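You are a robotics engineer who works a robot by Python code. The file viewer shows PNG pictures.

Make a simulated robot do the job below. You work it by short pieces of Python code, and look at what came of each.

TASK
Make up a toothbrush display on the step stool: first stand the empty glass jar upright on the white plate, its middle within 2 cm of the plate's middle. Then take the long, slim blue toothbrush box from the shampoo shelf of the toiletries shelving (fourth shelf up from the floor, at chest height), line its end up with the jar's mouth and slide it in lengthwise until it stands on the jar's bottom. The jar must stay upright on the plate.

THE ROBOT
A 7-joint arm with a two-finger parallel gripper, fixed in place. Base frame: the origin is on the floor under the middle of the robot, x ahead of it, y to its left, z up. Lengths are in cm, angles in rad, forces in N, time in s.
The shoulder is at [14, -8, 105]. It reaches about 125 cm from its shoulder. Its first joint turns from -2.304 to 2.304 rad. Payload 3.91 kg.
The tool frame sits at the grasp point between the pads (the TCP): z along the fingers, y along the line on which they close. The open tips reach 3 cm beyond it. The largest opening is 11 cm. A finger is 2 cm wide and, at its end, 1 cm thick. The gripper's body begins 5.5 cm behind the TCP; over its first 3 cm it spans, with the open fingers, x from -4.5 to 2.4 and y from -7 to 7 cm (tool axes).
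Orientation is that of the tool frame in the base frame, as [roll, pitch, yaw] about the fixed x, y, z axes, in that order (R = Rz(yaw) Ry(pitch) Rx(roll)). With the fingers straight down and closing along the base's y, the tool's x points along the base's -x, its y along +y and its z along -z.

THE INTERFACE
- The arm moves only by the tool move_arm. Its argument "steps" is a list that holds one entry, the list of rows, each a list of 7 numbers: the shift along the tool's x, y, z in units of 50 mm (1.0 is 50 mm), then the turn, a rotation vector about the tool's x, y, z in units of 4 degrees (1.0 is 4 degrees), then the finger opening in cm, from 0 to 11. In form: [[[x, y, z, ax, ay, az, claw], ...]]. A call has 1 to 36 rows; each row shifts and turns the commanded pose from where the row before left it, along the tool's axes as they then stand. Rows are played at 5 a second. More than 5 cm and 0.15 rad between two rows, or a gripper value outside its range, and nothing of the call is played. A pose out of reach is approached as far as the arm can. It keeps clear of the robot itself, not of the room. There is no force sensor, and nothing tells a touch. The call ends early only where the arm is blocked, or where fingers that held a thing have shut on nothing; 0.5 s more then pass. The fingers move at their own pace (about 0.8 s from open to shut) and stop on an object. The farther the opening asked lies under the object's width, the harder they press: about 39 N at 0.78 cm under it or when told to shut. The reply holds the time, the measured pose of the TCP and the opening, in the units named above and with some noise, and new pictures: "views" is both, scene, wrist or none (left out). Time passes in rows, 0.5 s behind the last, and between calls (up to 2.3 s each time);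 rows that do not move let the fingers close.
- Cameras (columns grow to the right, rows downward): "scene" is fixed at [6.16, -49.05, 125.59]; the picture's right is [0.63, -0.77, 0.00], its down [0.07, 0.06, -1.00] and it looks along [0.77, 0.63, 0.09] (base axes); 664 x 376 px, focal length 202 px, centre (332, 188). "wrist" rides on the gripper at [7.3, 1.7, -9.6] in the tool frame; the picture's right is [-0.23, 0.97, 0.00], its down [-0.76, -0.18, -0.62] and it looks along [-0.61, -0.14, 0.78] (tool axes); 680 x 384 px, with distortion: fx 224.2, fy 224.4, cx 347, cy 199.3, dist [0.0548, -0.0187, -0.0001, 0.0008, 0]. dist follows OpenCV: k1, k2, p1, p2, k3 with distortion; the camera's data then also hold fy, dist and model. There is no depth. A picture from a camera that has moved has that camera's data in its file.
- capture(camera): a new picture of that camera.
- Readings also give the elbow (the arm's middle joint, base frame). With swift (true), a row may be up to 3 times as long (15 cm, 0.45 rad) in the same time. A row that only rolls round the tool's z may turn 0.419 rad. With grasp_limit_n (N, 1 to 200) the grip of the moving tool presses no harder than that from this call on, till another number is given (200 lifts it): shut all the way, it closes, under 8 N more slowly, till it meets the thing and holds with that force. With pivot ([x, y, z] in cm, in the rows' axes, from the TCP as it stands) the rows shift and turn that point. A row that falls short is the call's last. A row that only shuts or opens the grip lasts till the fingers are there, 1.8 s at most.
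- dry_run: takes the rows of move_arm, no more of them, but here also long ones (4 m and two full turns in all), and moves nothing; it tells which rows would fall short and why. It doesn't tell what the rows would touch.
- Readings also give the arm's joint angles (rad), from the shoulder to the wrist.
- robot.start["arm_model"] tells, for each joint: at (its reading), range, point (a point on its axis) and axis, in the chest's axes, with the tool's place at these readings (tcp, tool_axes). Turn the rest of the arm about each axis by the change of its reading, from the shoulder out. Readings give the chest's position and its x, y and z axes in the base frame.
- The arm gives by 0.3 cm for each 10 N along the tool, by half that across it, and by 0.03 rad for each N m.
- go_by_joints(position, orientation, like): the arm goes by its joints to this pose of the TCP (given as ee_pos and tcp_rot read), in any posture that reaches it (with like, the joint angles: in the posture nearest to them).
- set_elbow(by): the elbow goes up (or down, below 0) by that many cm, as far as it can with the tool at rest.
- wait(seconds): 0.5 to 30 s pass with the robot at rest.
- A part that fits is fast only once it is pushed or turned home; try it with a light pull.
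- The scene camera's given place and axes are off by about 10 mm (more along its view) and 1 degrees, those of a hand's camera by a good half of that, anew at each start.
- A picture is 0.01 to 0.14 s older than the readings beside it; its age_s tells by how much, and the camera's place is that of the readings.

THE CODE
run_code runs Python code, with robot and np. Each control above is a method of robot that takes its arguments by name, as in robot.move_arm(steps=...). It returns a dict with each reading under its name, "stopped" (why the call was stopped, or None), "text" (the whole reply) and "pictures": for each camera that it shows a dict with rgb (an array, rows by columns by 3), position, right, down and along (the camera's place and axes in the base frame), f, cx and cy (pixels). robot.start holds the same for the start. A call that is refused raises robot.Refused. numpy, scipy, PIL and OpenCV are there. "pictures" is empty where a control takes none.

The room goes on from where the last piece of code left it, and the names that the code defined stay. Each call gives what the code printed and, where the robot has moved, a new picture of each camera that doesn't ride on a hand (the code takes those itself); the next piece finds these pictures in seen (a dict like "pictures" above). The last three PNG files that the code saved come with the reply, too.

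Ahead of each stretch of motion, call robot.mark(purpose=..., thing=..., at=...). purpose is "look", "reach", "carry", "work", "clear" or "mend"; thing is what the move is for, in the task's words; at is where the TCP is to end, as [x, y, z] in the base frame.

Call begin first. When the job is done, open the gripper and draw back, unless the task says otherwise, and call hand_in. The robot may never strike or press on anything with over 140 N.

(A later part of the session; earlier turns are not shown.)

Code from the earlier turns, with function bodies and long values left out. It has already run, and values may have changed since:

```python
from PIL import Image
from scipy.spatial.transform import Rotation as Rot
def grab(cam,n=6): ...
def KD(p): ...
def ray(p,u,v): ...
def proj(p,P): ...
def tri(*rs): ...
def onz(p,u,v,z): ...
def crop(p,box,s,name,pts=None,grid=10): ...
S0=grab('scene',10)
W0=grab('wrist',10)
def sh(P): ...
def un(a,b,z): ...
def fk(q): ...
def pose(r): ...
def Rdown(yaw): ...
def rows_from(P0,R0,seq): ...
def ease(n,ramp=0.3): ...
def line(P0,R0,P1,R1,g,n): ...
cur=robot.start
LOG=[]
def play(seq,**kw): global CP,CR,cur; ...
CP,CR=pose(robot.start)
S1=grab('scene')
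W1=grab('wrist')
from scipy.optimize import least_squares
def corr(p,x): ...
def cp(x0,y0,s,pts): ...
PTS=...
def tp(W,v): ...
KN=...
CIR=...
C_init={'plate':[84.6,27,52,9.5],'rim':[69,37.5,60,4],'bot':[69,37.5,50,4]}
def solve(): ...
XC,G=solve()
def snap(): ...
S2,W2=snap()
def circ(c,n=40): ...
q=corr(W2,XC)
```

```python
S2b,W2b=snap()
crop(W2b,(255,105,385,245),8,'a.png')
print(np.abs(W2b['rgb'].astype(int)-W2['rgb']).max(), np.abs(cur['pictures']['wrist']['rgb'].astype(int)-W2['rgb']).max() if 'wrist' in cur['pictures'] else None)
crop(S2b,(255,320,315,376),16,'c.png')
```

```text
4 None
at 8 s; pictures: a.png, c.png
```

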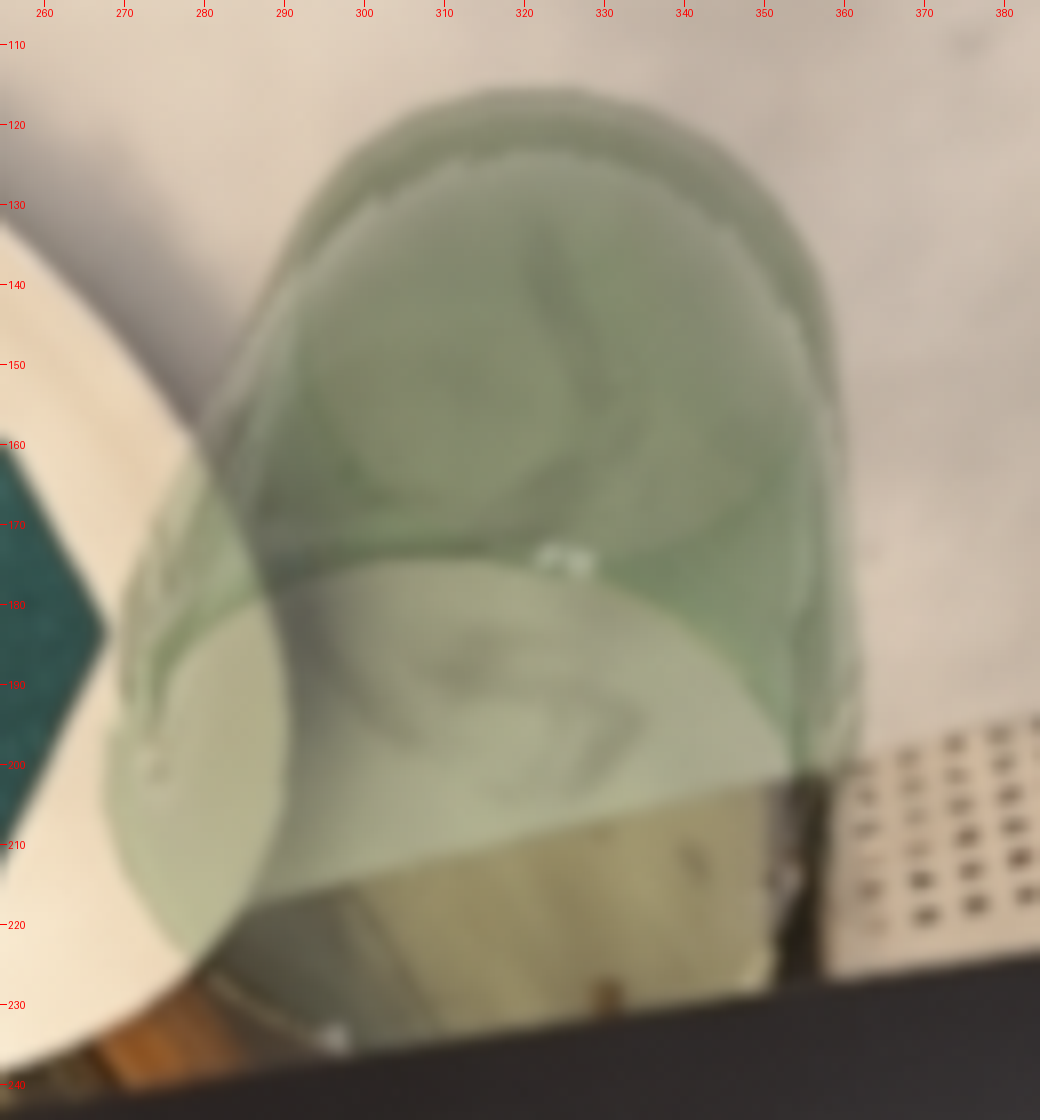

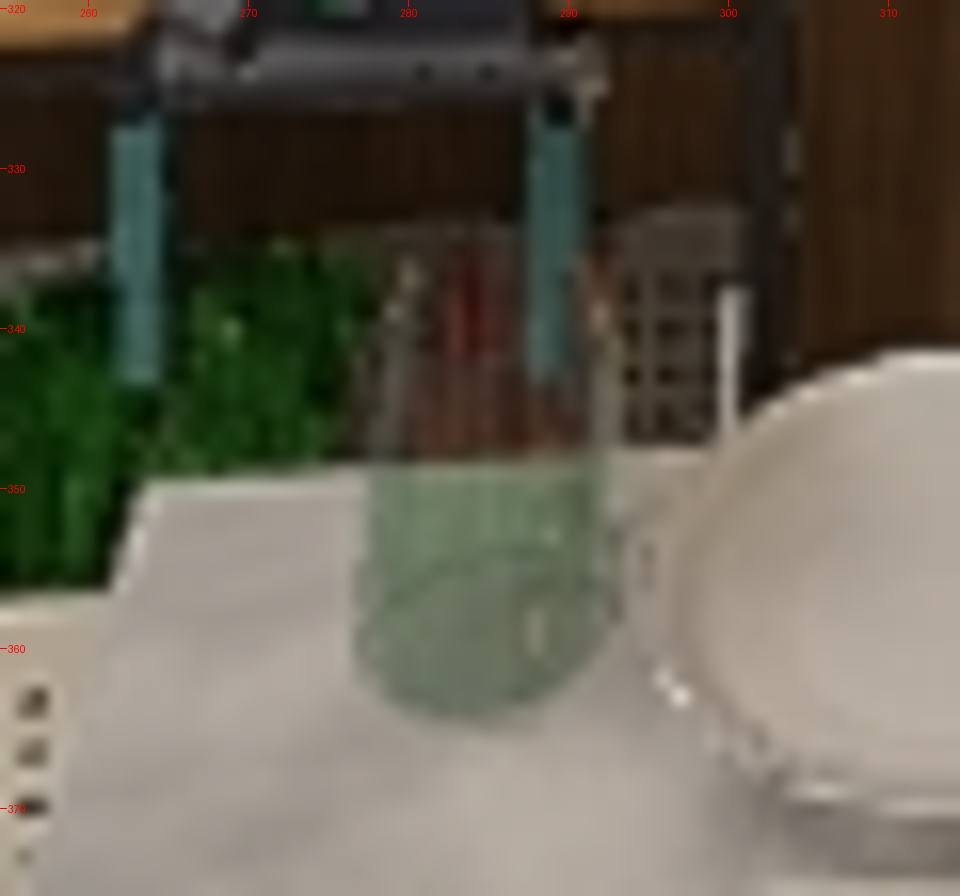

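```python
PTS['A'].append((W2,(438.5,181)))
CIR['plate'].append((W2,cp(100,30,4,[(230,253),(380,279),(530,350),(645,441),(725,542),(765,670),(728,768),(600,841),(100,277),(20,335)])))
CIR['bot2']=[(W2,cp(255,105,8,[(540,87),(660,108),(750,168),(820,260),(430,108),(340,168),(285,250)])),(S2,cp(255,320,16,[(470,722),(400,703),(355,640),(550,700),(610,630)]))]
CIR['rim2']=[(W2,cp(255,105,8,[(102,780),(118,865),(165,940),(260,1020),(335,1050),(800,950),(835,860),(420,520)]))]
C_init['bot2']=[76,39,50.5,3.7];C_init['rim2']=[76,39,60.4,3.6]
KN+= [(S2,tp(W2,[0,6,3]),(263.2,342.7),1),(S2,tp(W2,[0,-6,3]),(288.7,342.5),1)]
r2=CIR.pop('rim2')
XC,G=solve()
for k in ('A','B','plate','rim','bot','bot2'): print(k,G[k])
q=corr(W2,XC)
def fitc(q,pxs,z,r=None):
    P=np.array([onz(q,*px,z) for px in pxs])[:,:2]
    s=least_squares(lambda c:np.linalg.norm(P-c[:2],axis=1)-(c[2] if r is None else r),[*P.mean(0),4]);return s.x,s.fun
for z in (59.5,60,60.4,61): print(z,*fitc(q,r2[0][1],z))
b=G['bot2']
crop(W2b,(255,105,385,245),8,'a.png',pts=proj(q,np.r_[circ(b),circ([b[0],b[1],G['rim'][2],G['rim'][3]]),circ([b[0],b[1],58,3.85])]))
```

```text
cam [-0.66  0.15 -0.22  0.3   0.81 -0.15  0.08  0.59  0.43 -0.55  0.04 -0.22] rms 0.47277838539287637 max 1.6148753260904618
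A [73.29 51.74 50.31]
B [87.94 10.91 50.08]
plate [85.92 26.39 51.9  10.04]
rim [70.57 37.23 60.46  3.6 ]
bot [70.39 37.15 50.68  3.74]
bot2 [75.9  37.43 50.64  4.  ]
59.5 [76.73 37.57  3.86] [-0.04 -0.01  0.    0.05 -0.01  0.   -0.02  0.03]
60 [76.29 37.46  3.72] [-0.04 -0.01  0.    0.05 -0.01  0.   -0.02  0.03]
60.4 [75.94 37.37  3.61] [-0.04 -0.01  0.    0.05 -0.01  0.   -0.02  0.03]
61 [75.41 37.23  3.45] [-0.04 -0.01  0.    0.05 -0.01  0.   -0.02  0.03]
at 8 s; pictures: a.png
```

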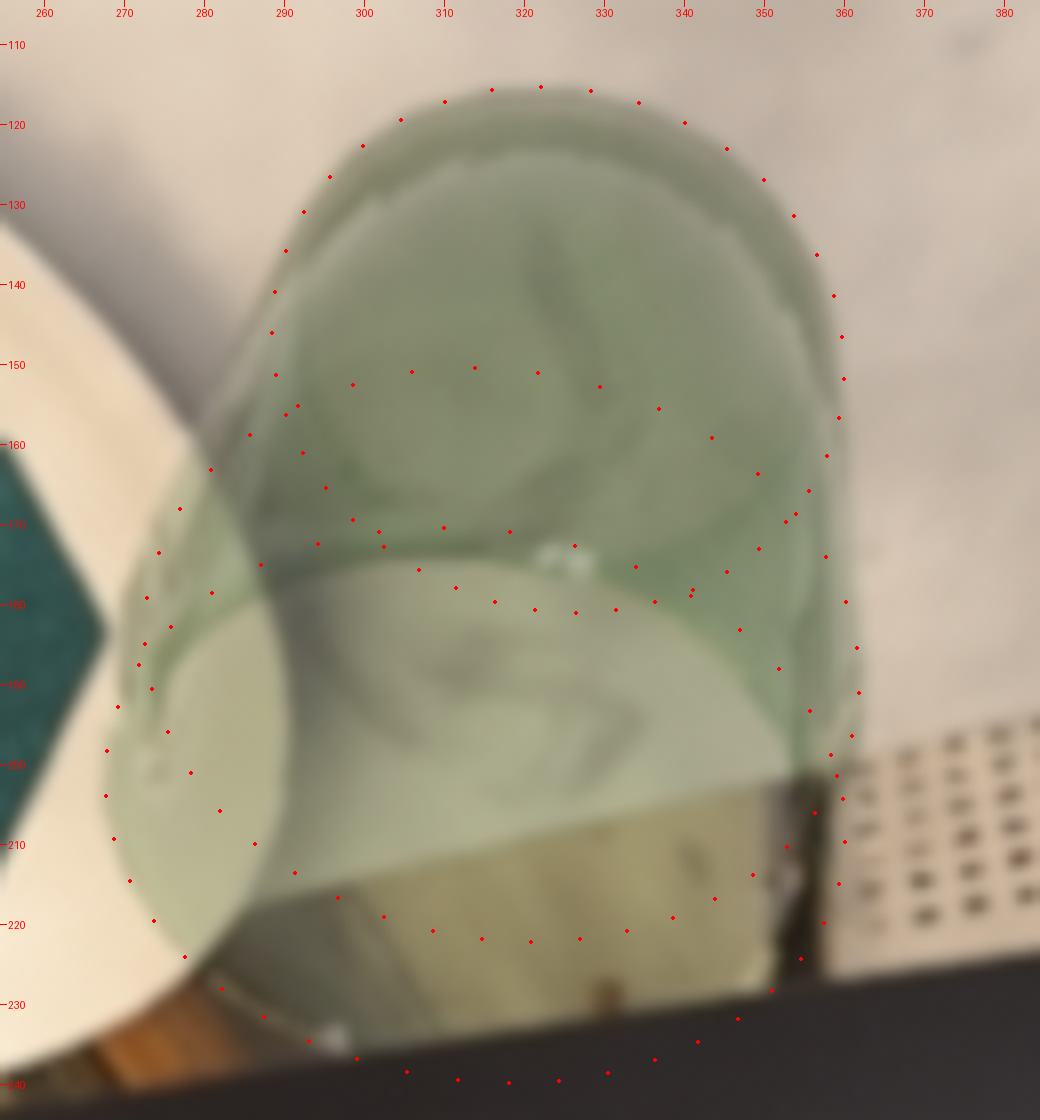

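```python
from scipy.interpolate import BSpline
def bez(ctrl,R0,R1,g,n,rs=(0,1),ramp=.3):
    ctrl=np.array(ctrl,float);k=min(3,len(ctrl)-1)
    kn=np.r_[np.zeros(k),np.linspace(0,1,len(ctrl)-k+1),np.ones(k)]
    D=BSpline(kn,ctrl,k)(np.linspace(0,1,600));S=np.r_[0,np.cumsum(np.linalg.norm(np.diff(D,axis=0),axis=1))];S/=S[-1]
    rv=Rot.from_matrix(R0.T@R1).as_rotvec();out=[]
    for s in ease(n,ramp):
        P=np.array([np.interp(s,S,D[:,i]) for i in range(3)])
        a=np.clip((s-rs[0])/(rs[1]-rs[0]),0,1)
        gg=g if np.isscalar(g) else g[0]+(g[1]-g[0])*s
        out.append((P,R0@Rot.from_rotvec(rv*a).as_matrix(),gg))
    return out
robot.mark(purpose='reach',thing='empty glass jar',at=[75.9,37.4,57.5])
play(bez([CP,[71.5,37.2,65.6],[75.9,37.4,65.6],[75.9,37.4,64]],CR,CR,11,6))
S3,W3=snap();q=corr(W3,XC)
crop(W3,(200,30,480,270),4,'a.png',pts=proj(q,np.r_[circ(b),circ([b[0],b[1],G['rim'][2],G['rim'][3]]),circ(G['plate'])]),grid=20)
```

```text
t: 9.9
ee_pos: [75.87, 37.55, 63.93]
tcp_rot: [-3.139, -0.002, -2.442]
gripper_width: 10.99
joint angles: [-0.469, 1.094, 0.232, 1.583, -0.431, 0.517, 0.26]
elbow: [58.35, 15.56, 126.1]
joints allow a turn about the tool's z of: [3.84, -3.665]
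chest position: [13.99, 0.01, 105.02]
chest axes: [[1.0, 0.0004, -0.0001], [-0.0004, 1.0, 0.0], [0.0001, 0.0, 1.0]]
stopped None err [-0.03  0.15 -0.07] [-0.19 -0.01  0.08]
at 10 s; pictures: scene, a.png
```

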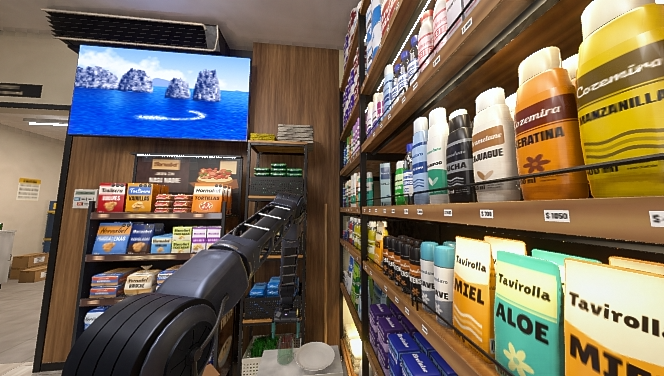

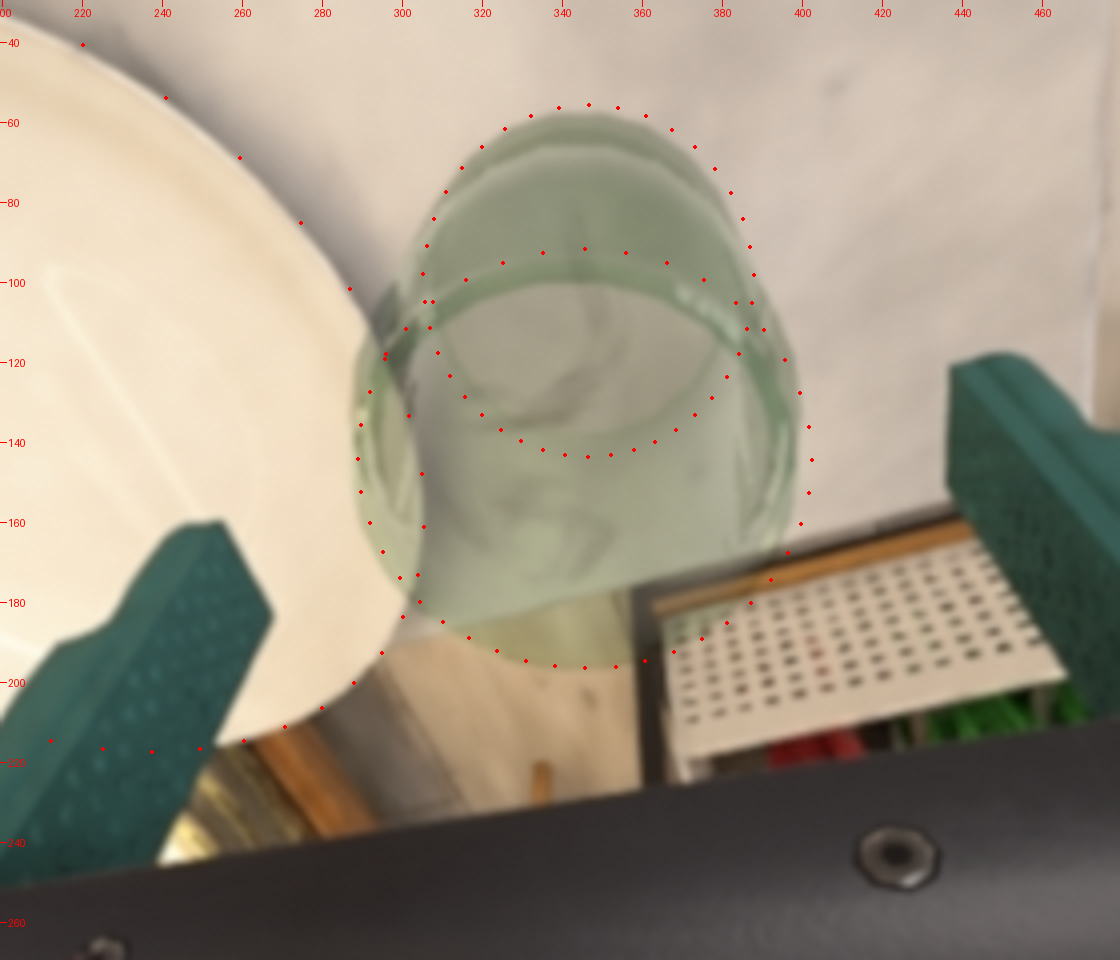

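```python
seq=line(CP,CR,[76.0,37.35,57.3],CR,11,5)
seq=[(P,R,g) for (P,R,_),g in zip(seq,[11,11,11,10.5,10])]
seq+=[(seq[-1][0],CR,0)]
play(seq,grasp_limit_n=22)
S4,W4=snap();q=corr(W4,XC)
crop(W4,(100,0,520,270),3,'a.png',pts=proj(q,np.r_[circ(b),circ([b[0],b[1],G['rim'][2],G['rim'][3]]),circ(G['plate'])]),grid=20)
crop(S4,(245,300,345,376),10,'c.png')
```

```text
t: 12.9
ee_pos: [75.87, 37.47, 57.05]
tcp_rot: [-3.141, -0.002, -2.439]
gripper_width: 7.94
joint angles: [-0.48, 1.204, 0.218, 1.518, -0.463, 0.475, 0.276]
elbow: [59.89, 17.18, 120.22]
joints allow a turn about the tool's z of: [3.84, -3.665]
chest position: [13.99, 0.01, 105.02]
chest axes: [[1.0, 0.0004, -0.0001], [-0.0004, 1.0, 0.0], [0.0001, 0.0, 1.0]]
stopped None err [-0.13  0.12 -0.25] [-0.1   0.07  0.26]
at 13 s; pictures: scene, a.png, c.png
```

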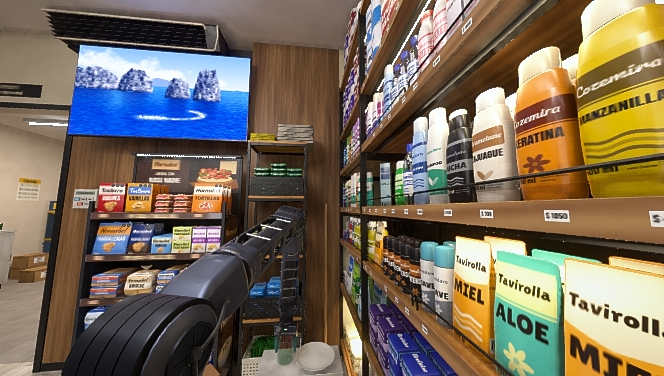

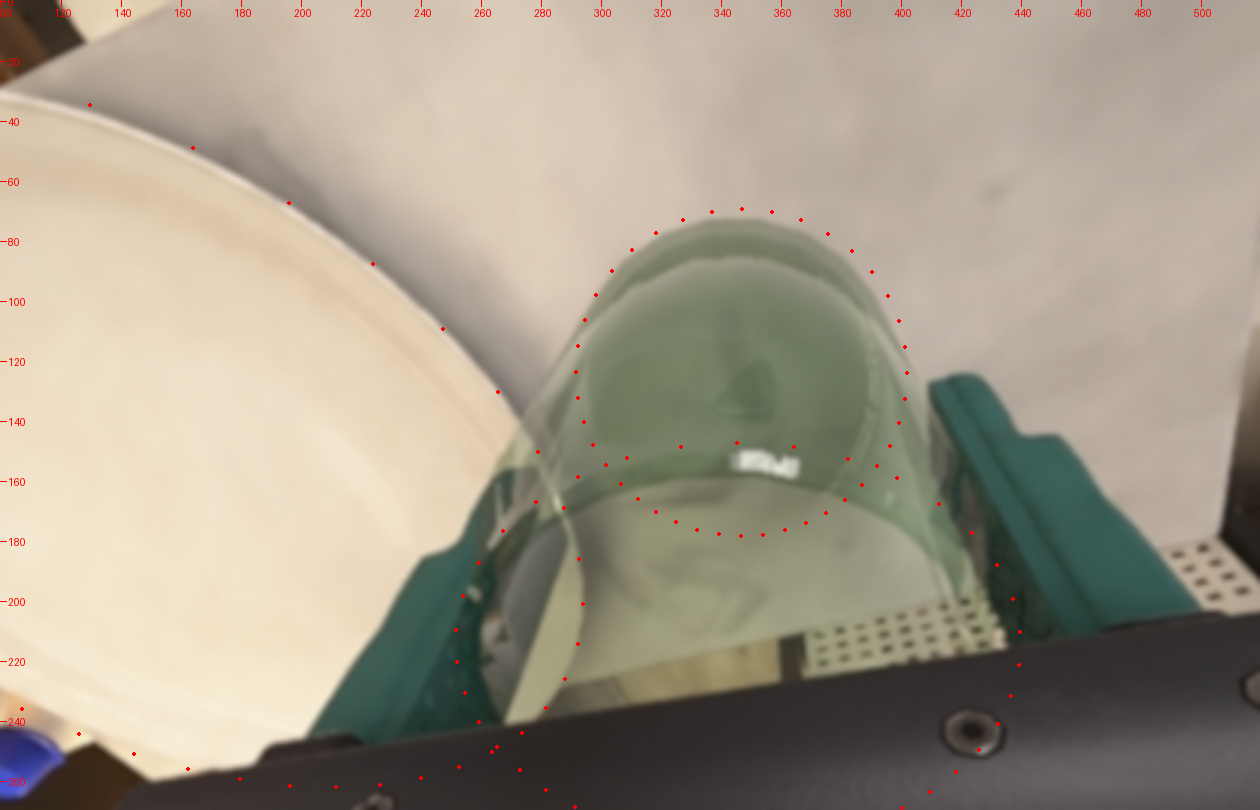

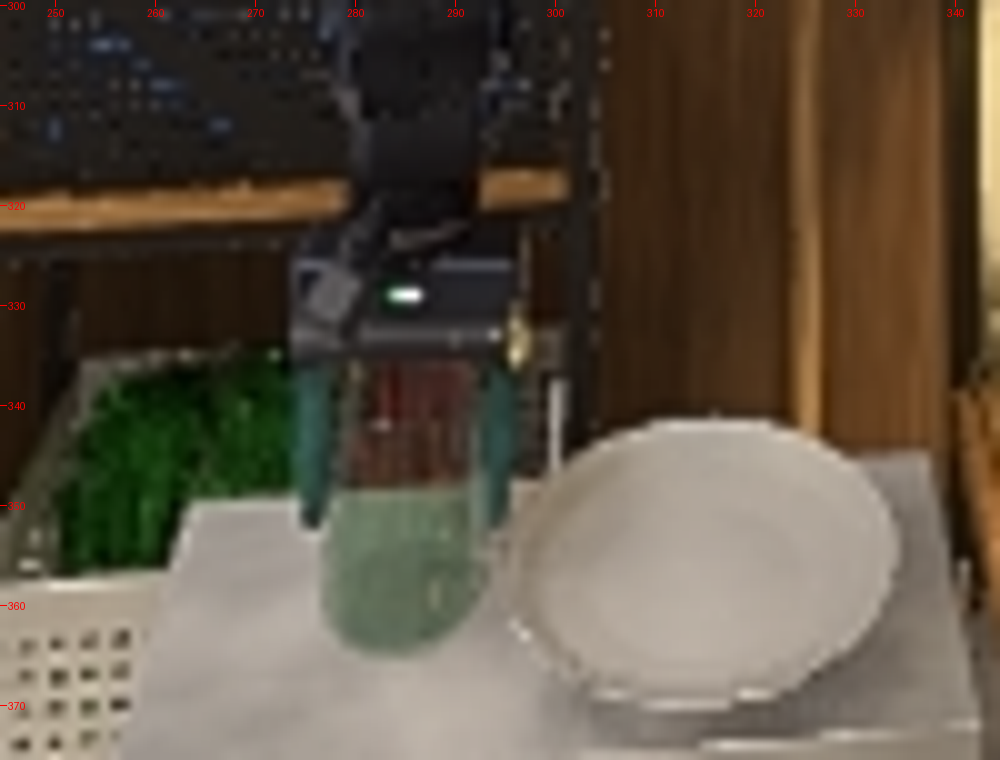

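```python
robot.mark(purpose='carry',thing='empty glass jar',at=[85.9,26.3,57.6])
play(bez([CP,CP+[0,0,4.5],[77,36.3,62.8],[85,27.3,62.8],[85.9,26.3,62],[85.9,26.3,59.5]],CR,CR,0,13))
S5,W5=snap();q=corr(W5,XC)
crop(W5,(100,0,520,270),3,'a.png',pts=proj(q,np.r_[circ(G['plate'])]),grid=20)
crop(S5,(255,300,355,376),10,'c.png')
```

```text
t: 16.0
ee_pos: [85.79, 26.29, 59.47]
tcp_rot: [-3.141, -0.002, -2.439]
gripper_width: 7.94
joint angles: [-0.278, 1.199, 0.251, 1.459, -0.464, 0.548, 0.075]
elbow: [63.42, 7.44, 120.43]
joints allow a turn about the tool's z of: [4.014, -3.491]
chest position: [13.99, 0.01, 105.02]
chest axes: [[1.0, 0.0004, -0.0001], [-0.0004, 1.0, 0.0], [0.0001, 0.0, 1.0]]
stopped None err [-0.11 -0.01 -0.03] [-0.1   0.07  0.26]
at 16 s; pictures: scene, a.png, c.png
```

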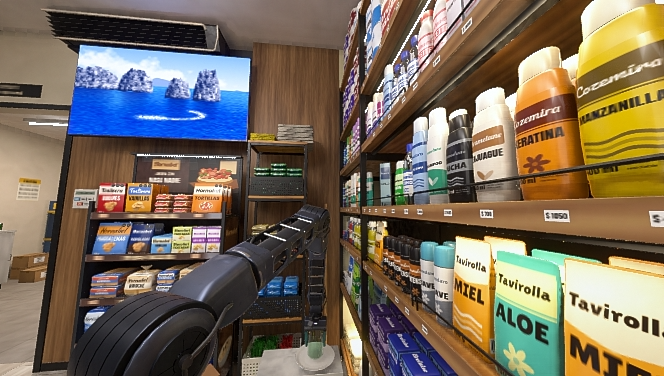

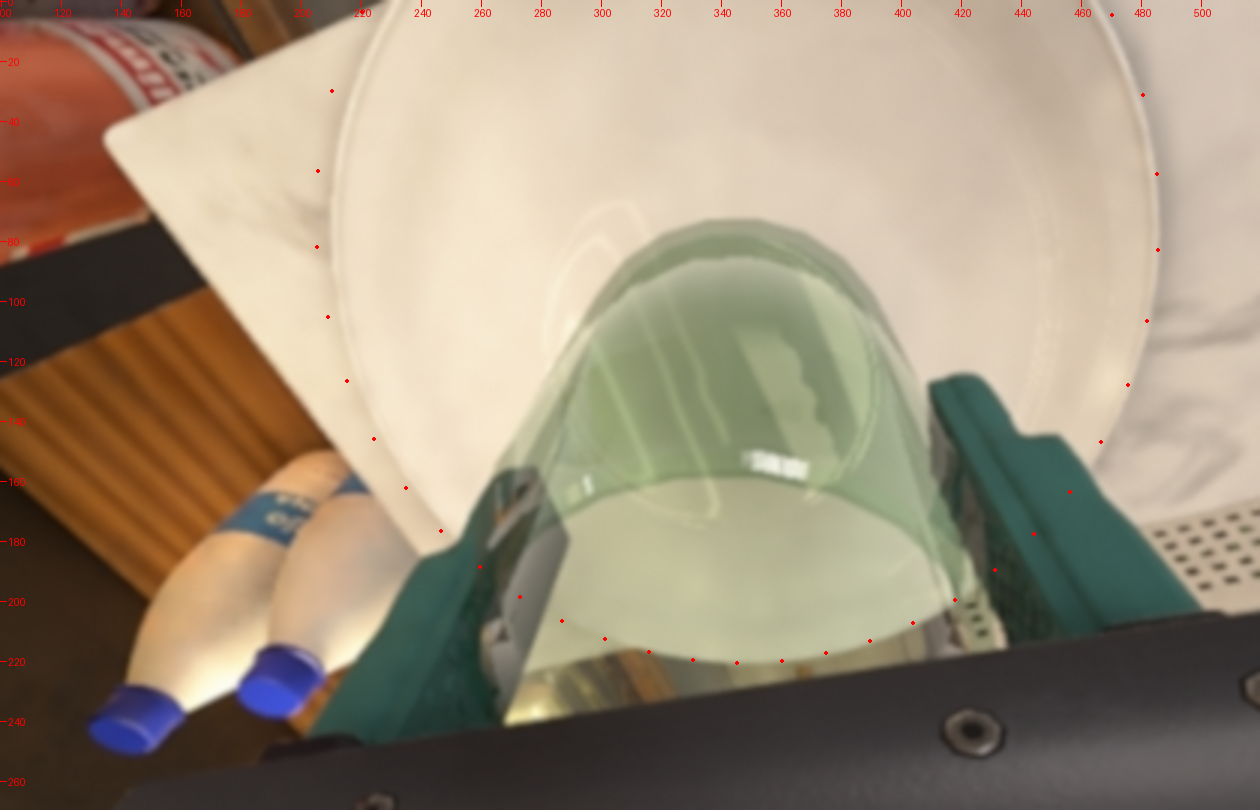

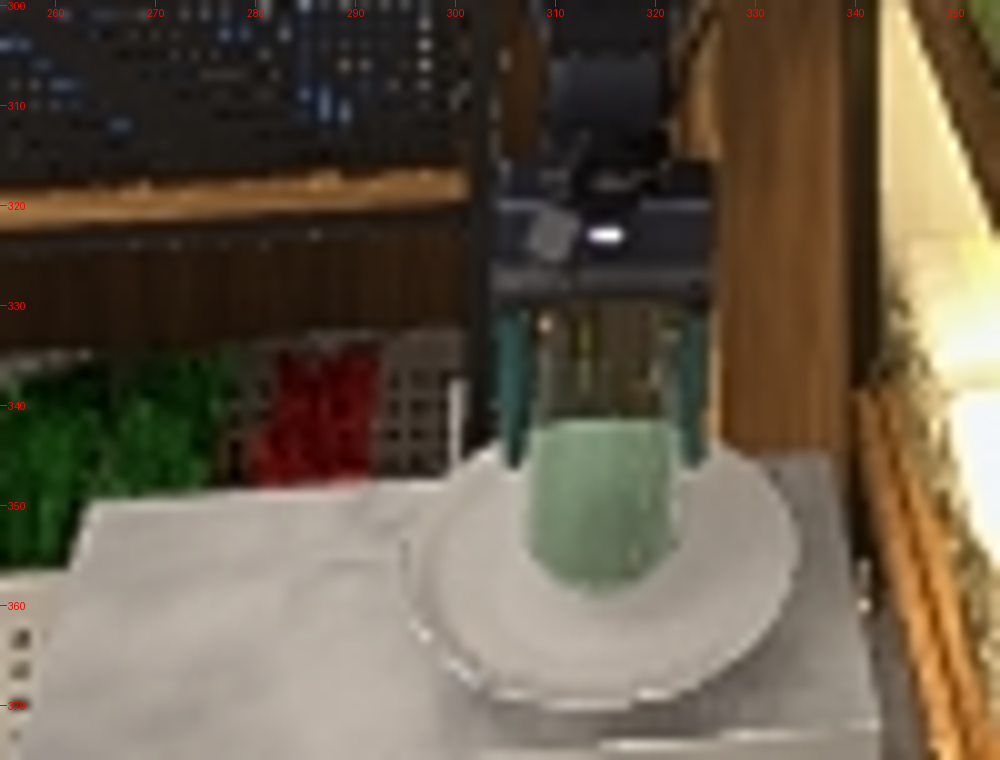

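```python
play(line(CP,CR,[85.8,26.35,57.55],CR,0,5))
S6,W6=snap();q=corr(W6,XC)
crop(W6,(100,0,520,270),3,'a.png',pts=proj(q,np.r_[circ(G['plate'])]),grid=20)
for r in LOG[-3:]: print(fk(r['joint angles'])[0],r['ee_pos'])
print(W4['position'],W5['position'],W6['position'])
```

```text
t: 17.1
ee_pos: [85.73, 26.4, 57.66]
tcp_rot: [-3.141, -0.002, -2.439]
gripper_width: 7.94
joint angles: [-0.284, 1.225, 0.244, 1.443, -0.466, 0.534, 0.075]
elbow: [63.95, 7.96, 119.44]
joints allow a turn about the tool's z of: [4.014, -3.491]
chest position: [13.97, -0.0, 105.02]
chest axes: [[1.0, 0.0004, 0.0001], [-0.0004, 1.0, 0.0], [-0.0001, 0.0, 1.0]]
stopped None err [-0.07  0.05  0.11] [-0.1   0.07  0.26]
[75.97 37.4  57.2 ] [75.87, 37.47, 57.05]
[85.77 26.28 59.47] [85.79, 26.29, 59.47]
[85.75 26.36 57.77] [85.73, 26.4, 57.66]
[69.38 34.1  66.61] [79.18 23.08 69.08] [79.19 23.12 67.43]
at 17 s; pictures: scene, a.png
```

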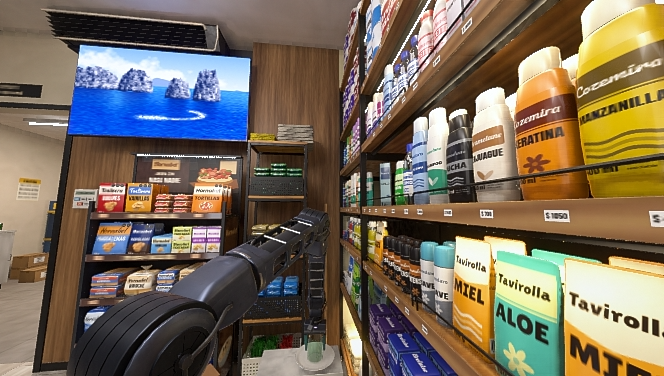

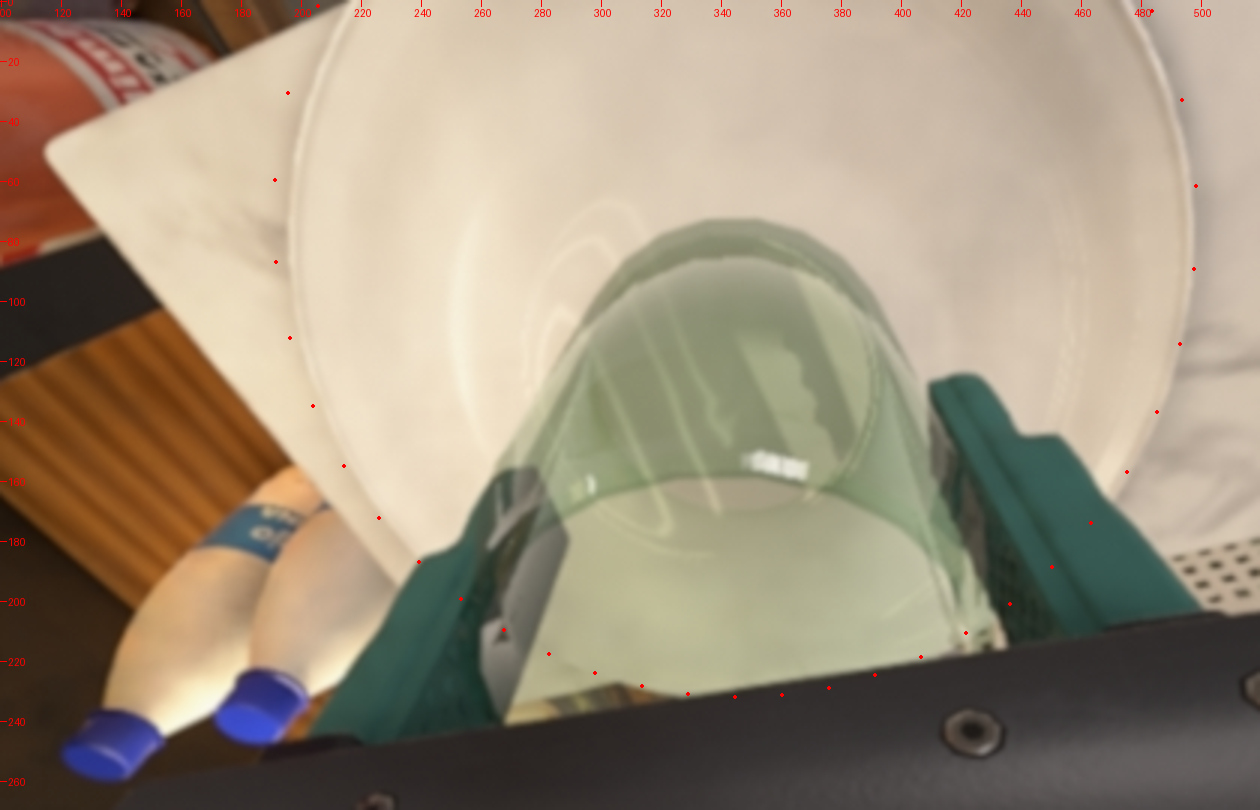

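```python
robot.mark(purpose='clear',thing='empty glass jar',at=[85.3,25.9,70])
seq=[(CP.copy(),CR,11)]+bez([CP,CP+[0,0,5],CP+[0,0,9],[85.3,25.9,70]],CR,CR,11,6)
play(seq)
S7,W7=snap();q=corr(W7,XC)
J=np.array([85.8,26.35])
crop(W7,(200,0,480,220),5,'a.png',pts=proj(q,np.r_[circ(G['plate']),circ([*J,61.0,3.55])]),grid=20)
crop(S7,(255,300,355,376),10,'c.png')
def Rh(yaw,pitch): return Rot.from_euler('z',yaw,degrees=True).as_matrix()@Rot.from_euler('y',pitch-90,degrees=True).as_matrix()@np.diag([-1.,1,-1])
L=np.array([G['L%d'%i] for i in range(8)]);c=L.mean(0);u=np.linalg.svd(L-c)[2][0];u*=np.sign(u[0])
U=np.array([u[0],u[1],0]);U/=np.linalg.norm(U);N=np.array([U[1],-U[0],0]);C0=np.array([c[0],c[1],0]);YN=np.degrees(np.arctan2(N[1],N[0]));print(C0,YN,sh(CP))
qs=corr(S7,XC)
for px in [(379,162),(390,162),(380,205),(391,205),(361,150),(361,206)]:
    o,d=ray(qs,*px)
    print(px,[sh(o+d*((C0-o)@N+k)/(d@N)) for k in (0,4,8)])
crop(S7,(350,130,430,220),11,'b.png')
```

```text
t: 19.4
ee_pos: [85.29, 25.8, 70.03]
tcp_rot: [-3.141, -0.002, -2.439]
gripper_width: 10.97
joint angles: [-0.243, 1.033, 0.291, 1.564, -0.447, 0.614, 0.066]
elbow: [61.02, 4.7, 128.91]
joints allow a turn about the tool's z of: [4.014, -3.491]
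chest position: [13.99, -0.0, 105.02]
chest axes: [[1.0, 0.0004, -0.0001], [-0.0004, 1.0, 0.0], [0.0001, 0.0, 1.0]]
stopped None err [-0.01 -0.1   0.03] [-0.1   0.07  0.26]
[ 59.1  -32.51   0.  ] -45.07165038005645 [ 59.8  -22.85  70.  ]
(379, 162) [array([ 24.42,  -0.  , 143.07]), array([ 35.6 ,   4.  , 145.75]), array([ 46.79,   8.  , 148.43])]
(390, 162) [array([ 13.87,  -0.  , 140.65]), array([ 23.46,   4.  , 142.96]), array([ 33.04,   8.  , 145.27])]
(380, 205) [array([ 24.37,   0.  , 126.59]), array([ 35.55,   4.  , 126.76]), array([ 46.73,   8.  , 126.94])]
(391, 205) [array([ 14.03,  -0.  , 126.44]), array([ 23.64,   4.  , 126.59]), array([ 33.25,   8.  , 126.74])]
(361, 150) [array([ 51.17,   0.  , 155.6 ]), array([ 66.42,   4.  , 160.18]), array([ 81.67,   8.  , 164.76])]
(361, 206) [array([ 52.67,   0.  , 126.49]), array([ 68.15,   4.  , 126.66]), array([ 83.62,   8.  , 126.82])]
at 19 s; pictures: scene, a.png, c.png, b.png
```

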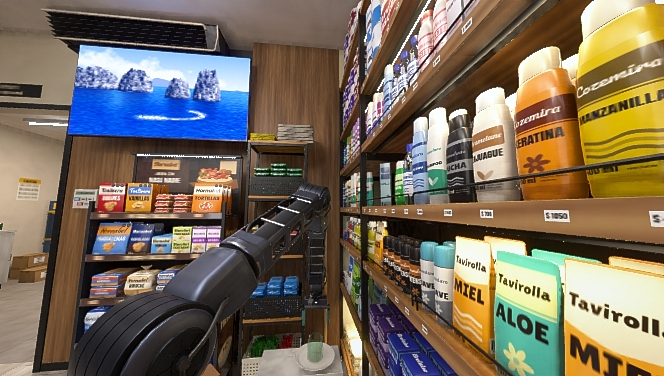

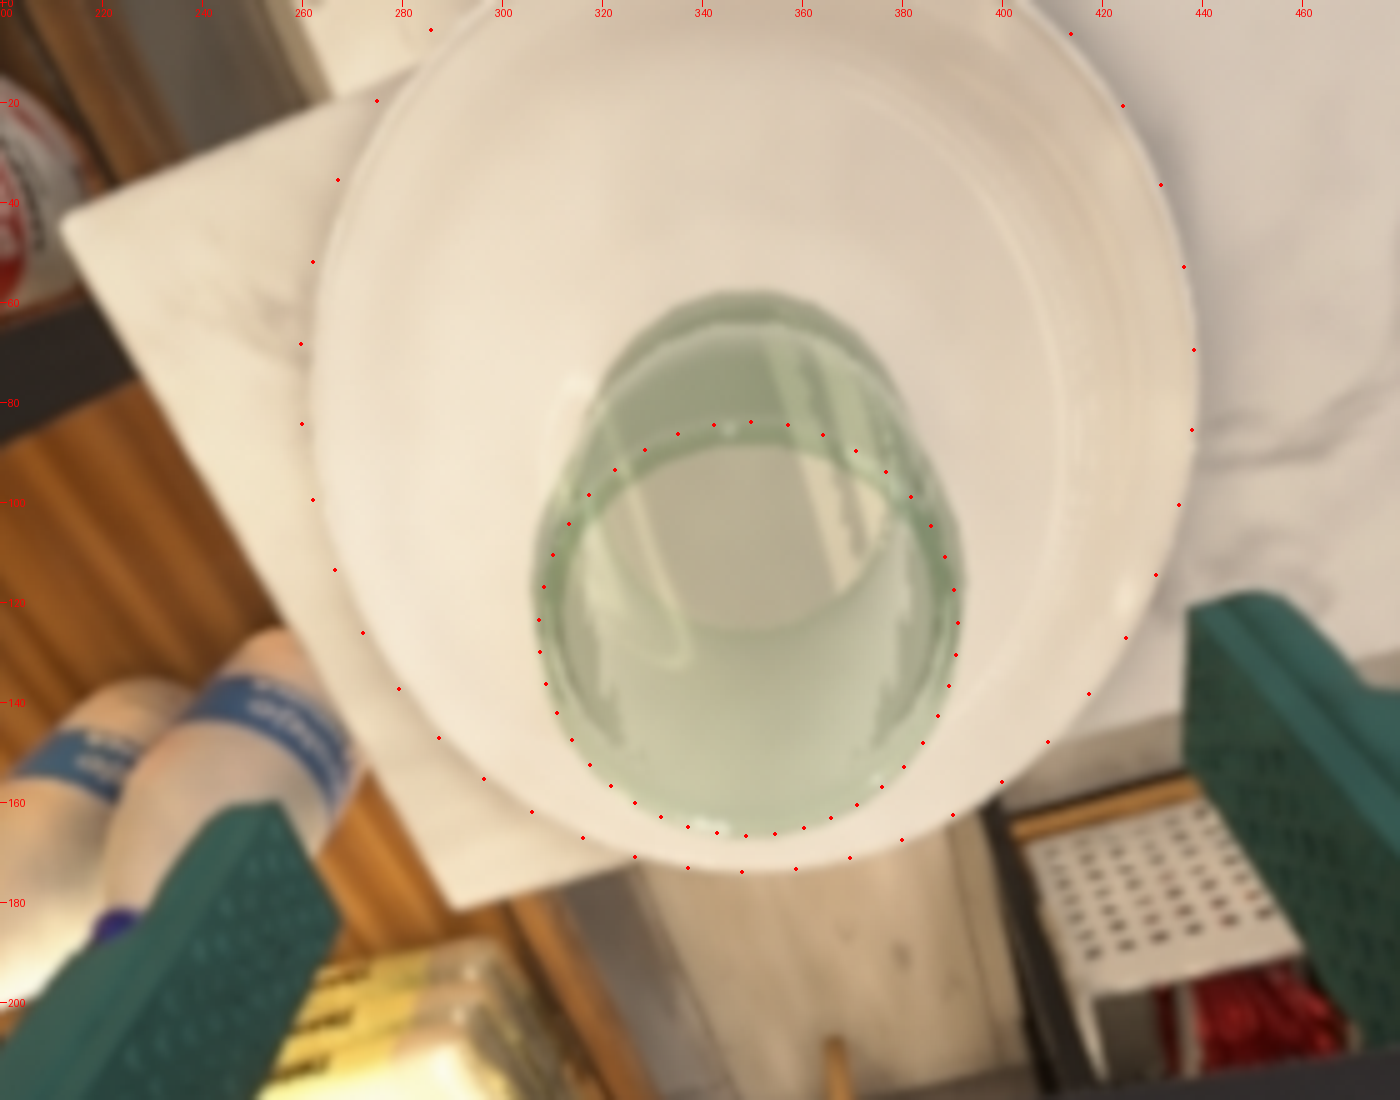

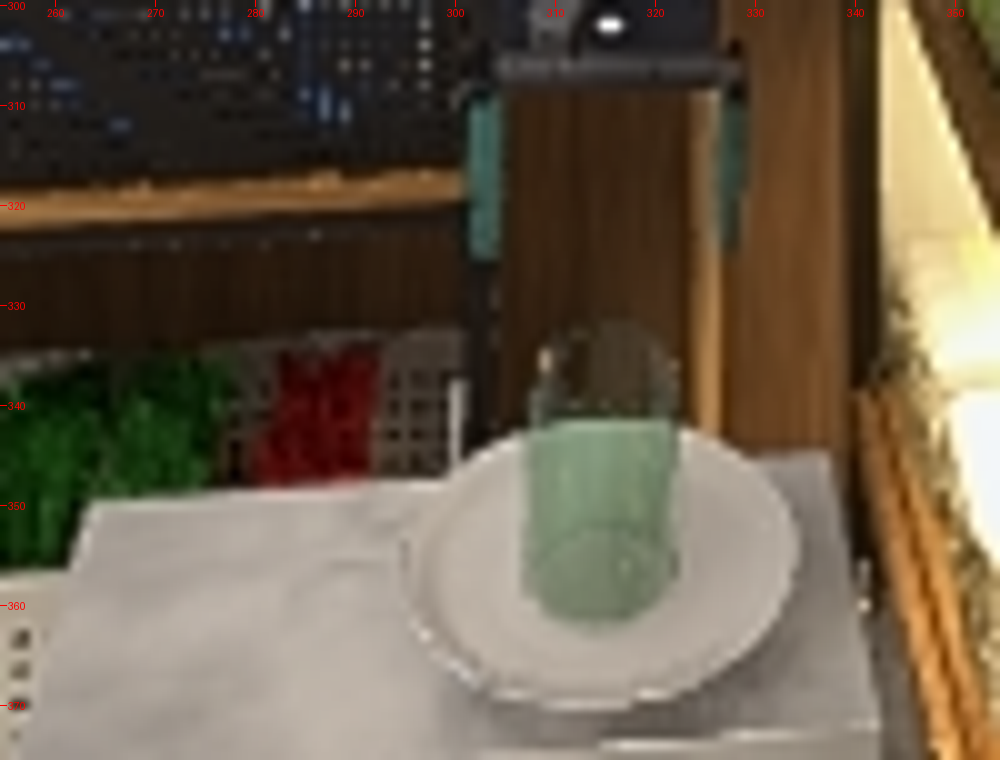

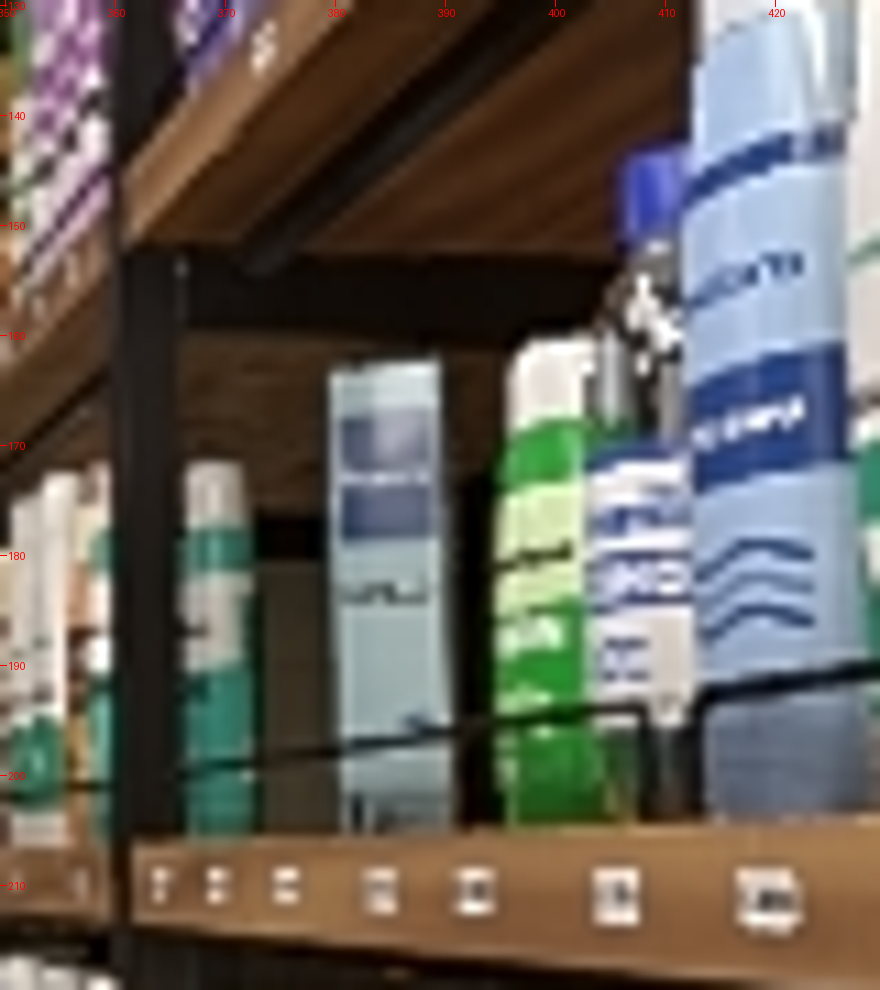

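```python
seq=bez([CP,un(58.5,-23.5,85),un(37,-23,128),un(34,-15,137)],CR,Rh(YN,25),(11,9),30,rs=(.04,.97),ramp=.25)
rows=np.array(rows_from(CP,CR,seq));print(np.linalg.norm(rows[:,:3],axis=1).max(),np.linalg.norm(rows[:,3:6],axis=1).max()*4)
d=robot.dry_run(steps=[rows.tolist()]);print(d['text'])
if d['text'].startswith('every row'):
    robot.mark(purpose='reach',thing='blue toothbrush box',at=seq[-1][0].tolist())
    play(seq)
    S8,W8=snap()
    Image.fromarray(W8['rgb']).resize((1360,768),Image.BICUBIC).rotate(180).save('b.png')
    crop(W8,(0,0,680,384),2,'a.png',grid=50)
```

```text
0.5949105088460289 4.515005663094224
every row is in reach
t: 26.3
ee_pos: [72.42, 2.19, 136.95]
tcp_rot: [3.134, 1.13, 2.35]
gripper_width: 9.11
joint angles: [-1.07, -0.04, -0.579, 1.965, -1.253, 1.169, 1.799]
elbow: [16.7, -7.98, 159.27]
joints allow a turn about the tool's z of: [1.047, -4.712]
chest position: [13.98, -0.0, 105.02]
chest axes: [[1.0, 0.0004, 0.0], [-0.0004, 1.0, 0.0], [0.0, 0.0, 1.0]]
stopped None err [-0.16  0.07 -0.05] [0.31 0.05 0.11]
at 26 s; pictures: scene, b.png, a.png
```

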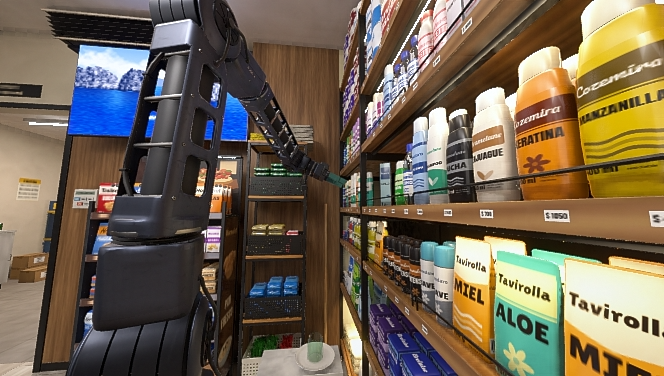

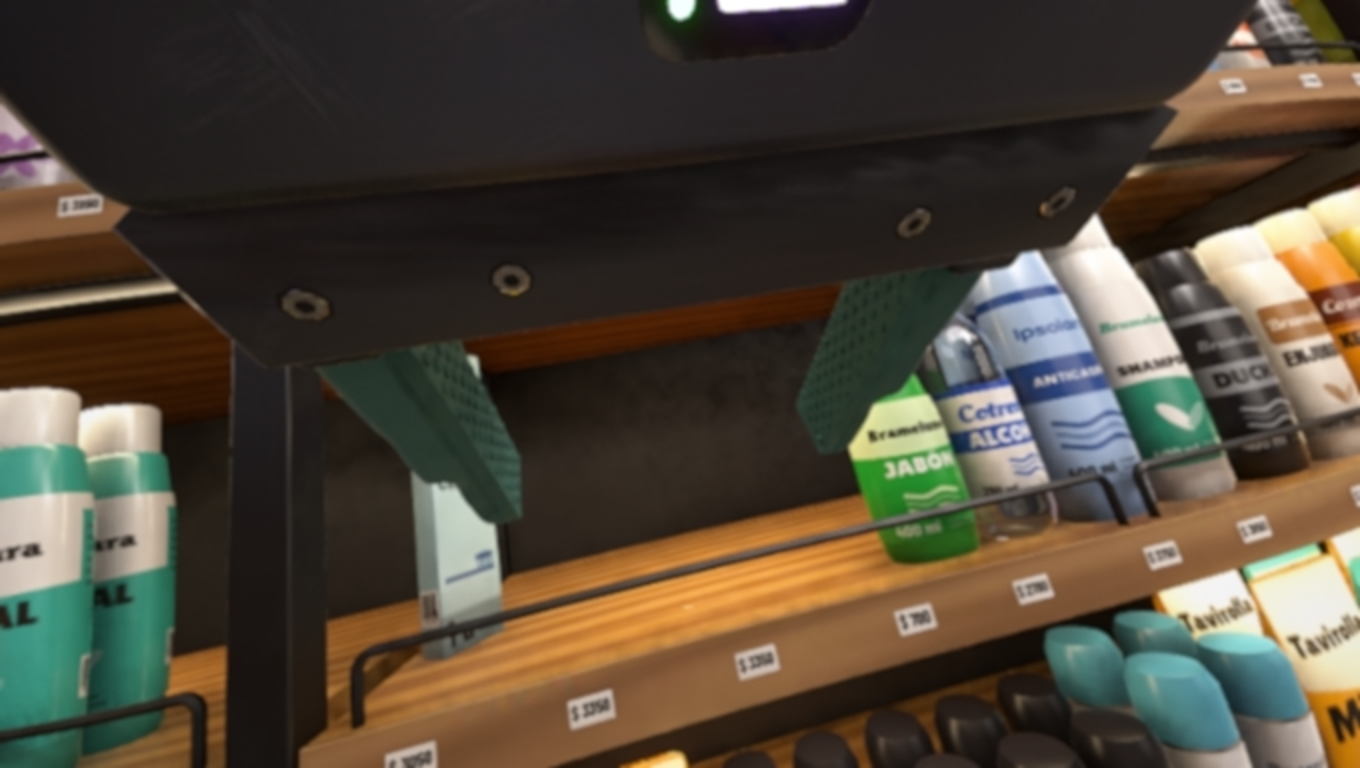

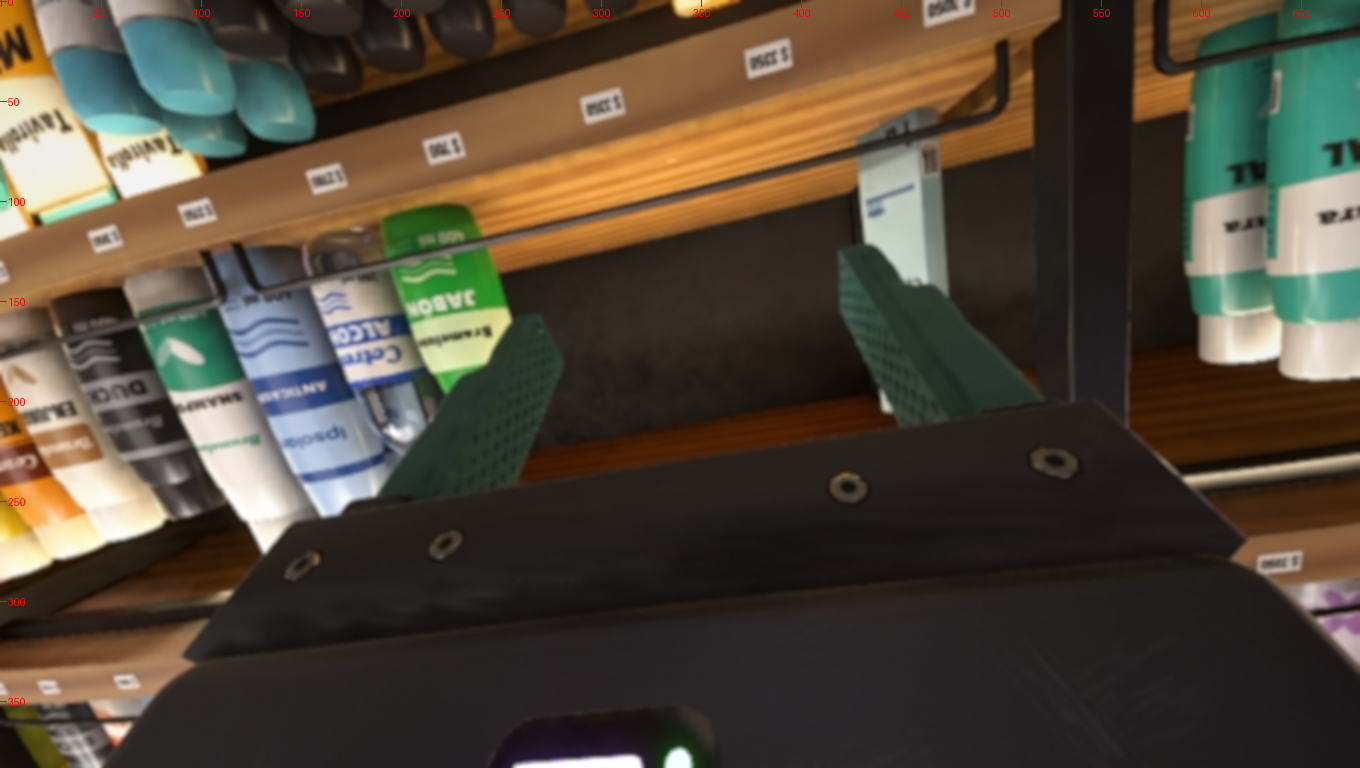

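```python
crop(W8,(405,40,505,160),10,'a.png')
crop(W8,(410,0,680,300),4,'b.png',grid=20)
crop(S8,(370,155,400,210),18,'c.png',grid=5)
q=corr(W8,XC);qs=corr(S8,XC)
print(proj(q,L))
for n,a,b_ in [('top right',(389.5,162),(440,206.5)),('rail gap',(413,193),(109,148)),('rail gap',(407.5,194),(126,143))]:
    X,e=tri(ray(qs,*a),ray(q,*b_));print(n,sh(X),e)
```

```text
[[-60.71 165.49]
 [-41.28 151.25]
 [ -7.44 136.15]
 [ 47.14 118.66]
 [ 92.39 104.77]
 [160.01  87.57]
 [218.54  72.06]
 [297.43  49.92]]
top right [ 45.61  12.93 148.48] [0.2, 0.2]
rail gap [  2.14   1.3  129.45] [0.03, 0.03]
rail gap [  4.94   1.16 129.37] [0.04, 0.04]
at 26 s; pictures: a.png, b.png, c.png
```

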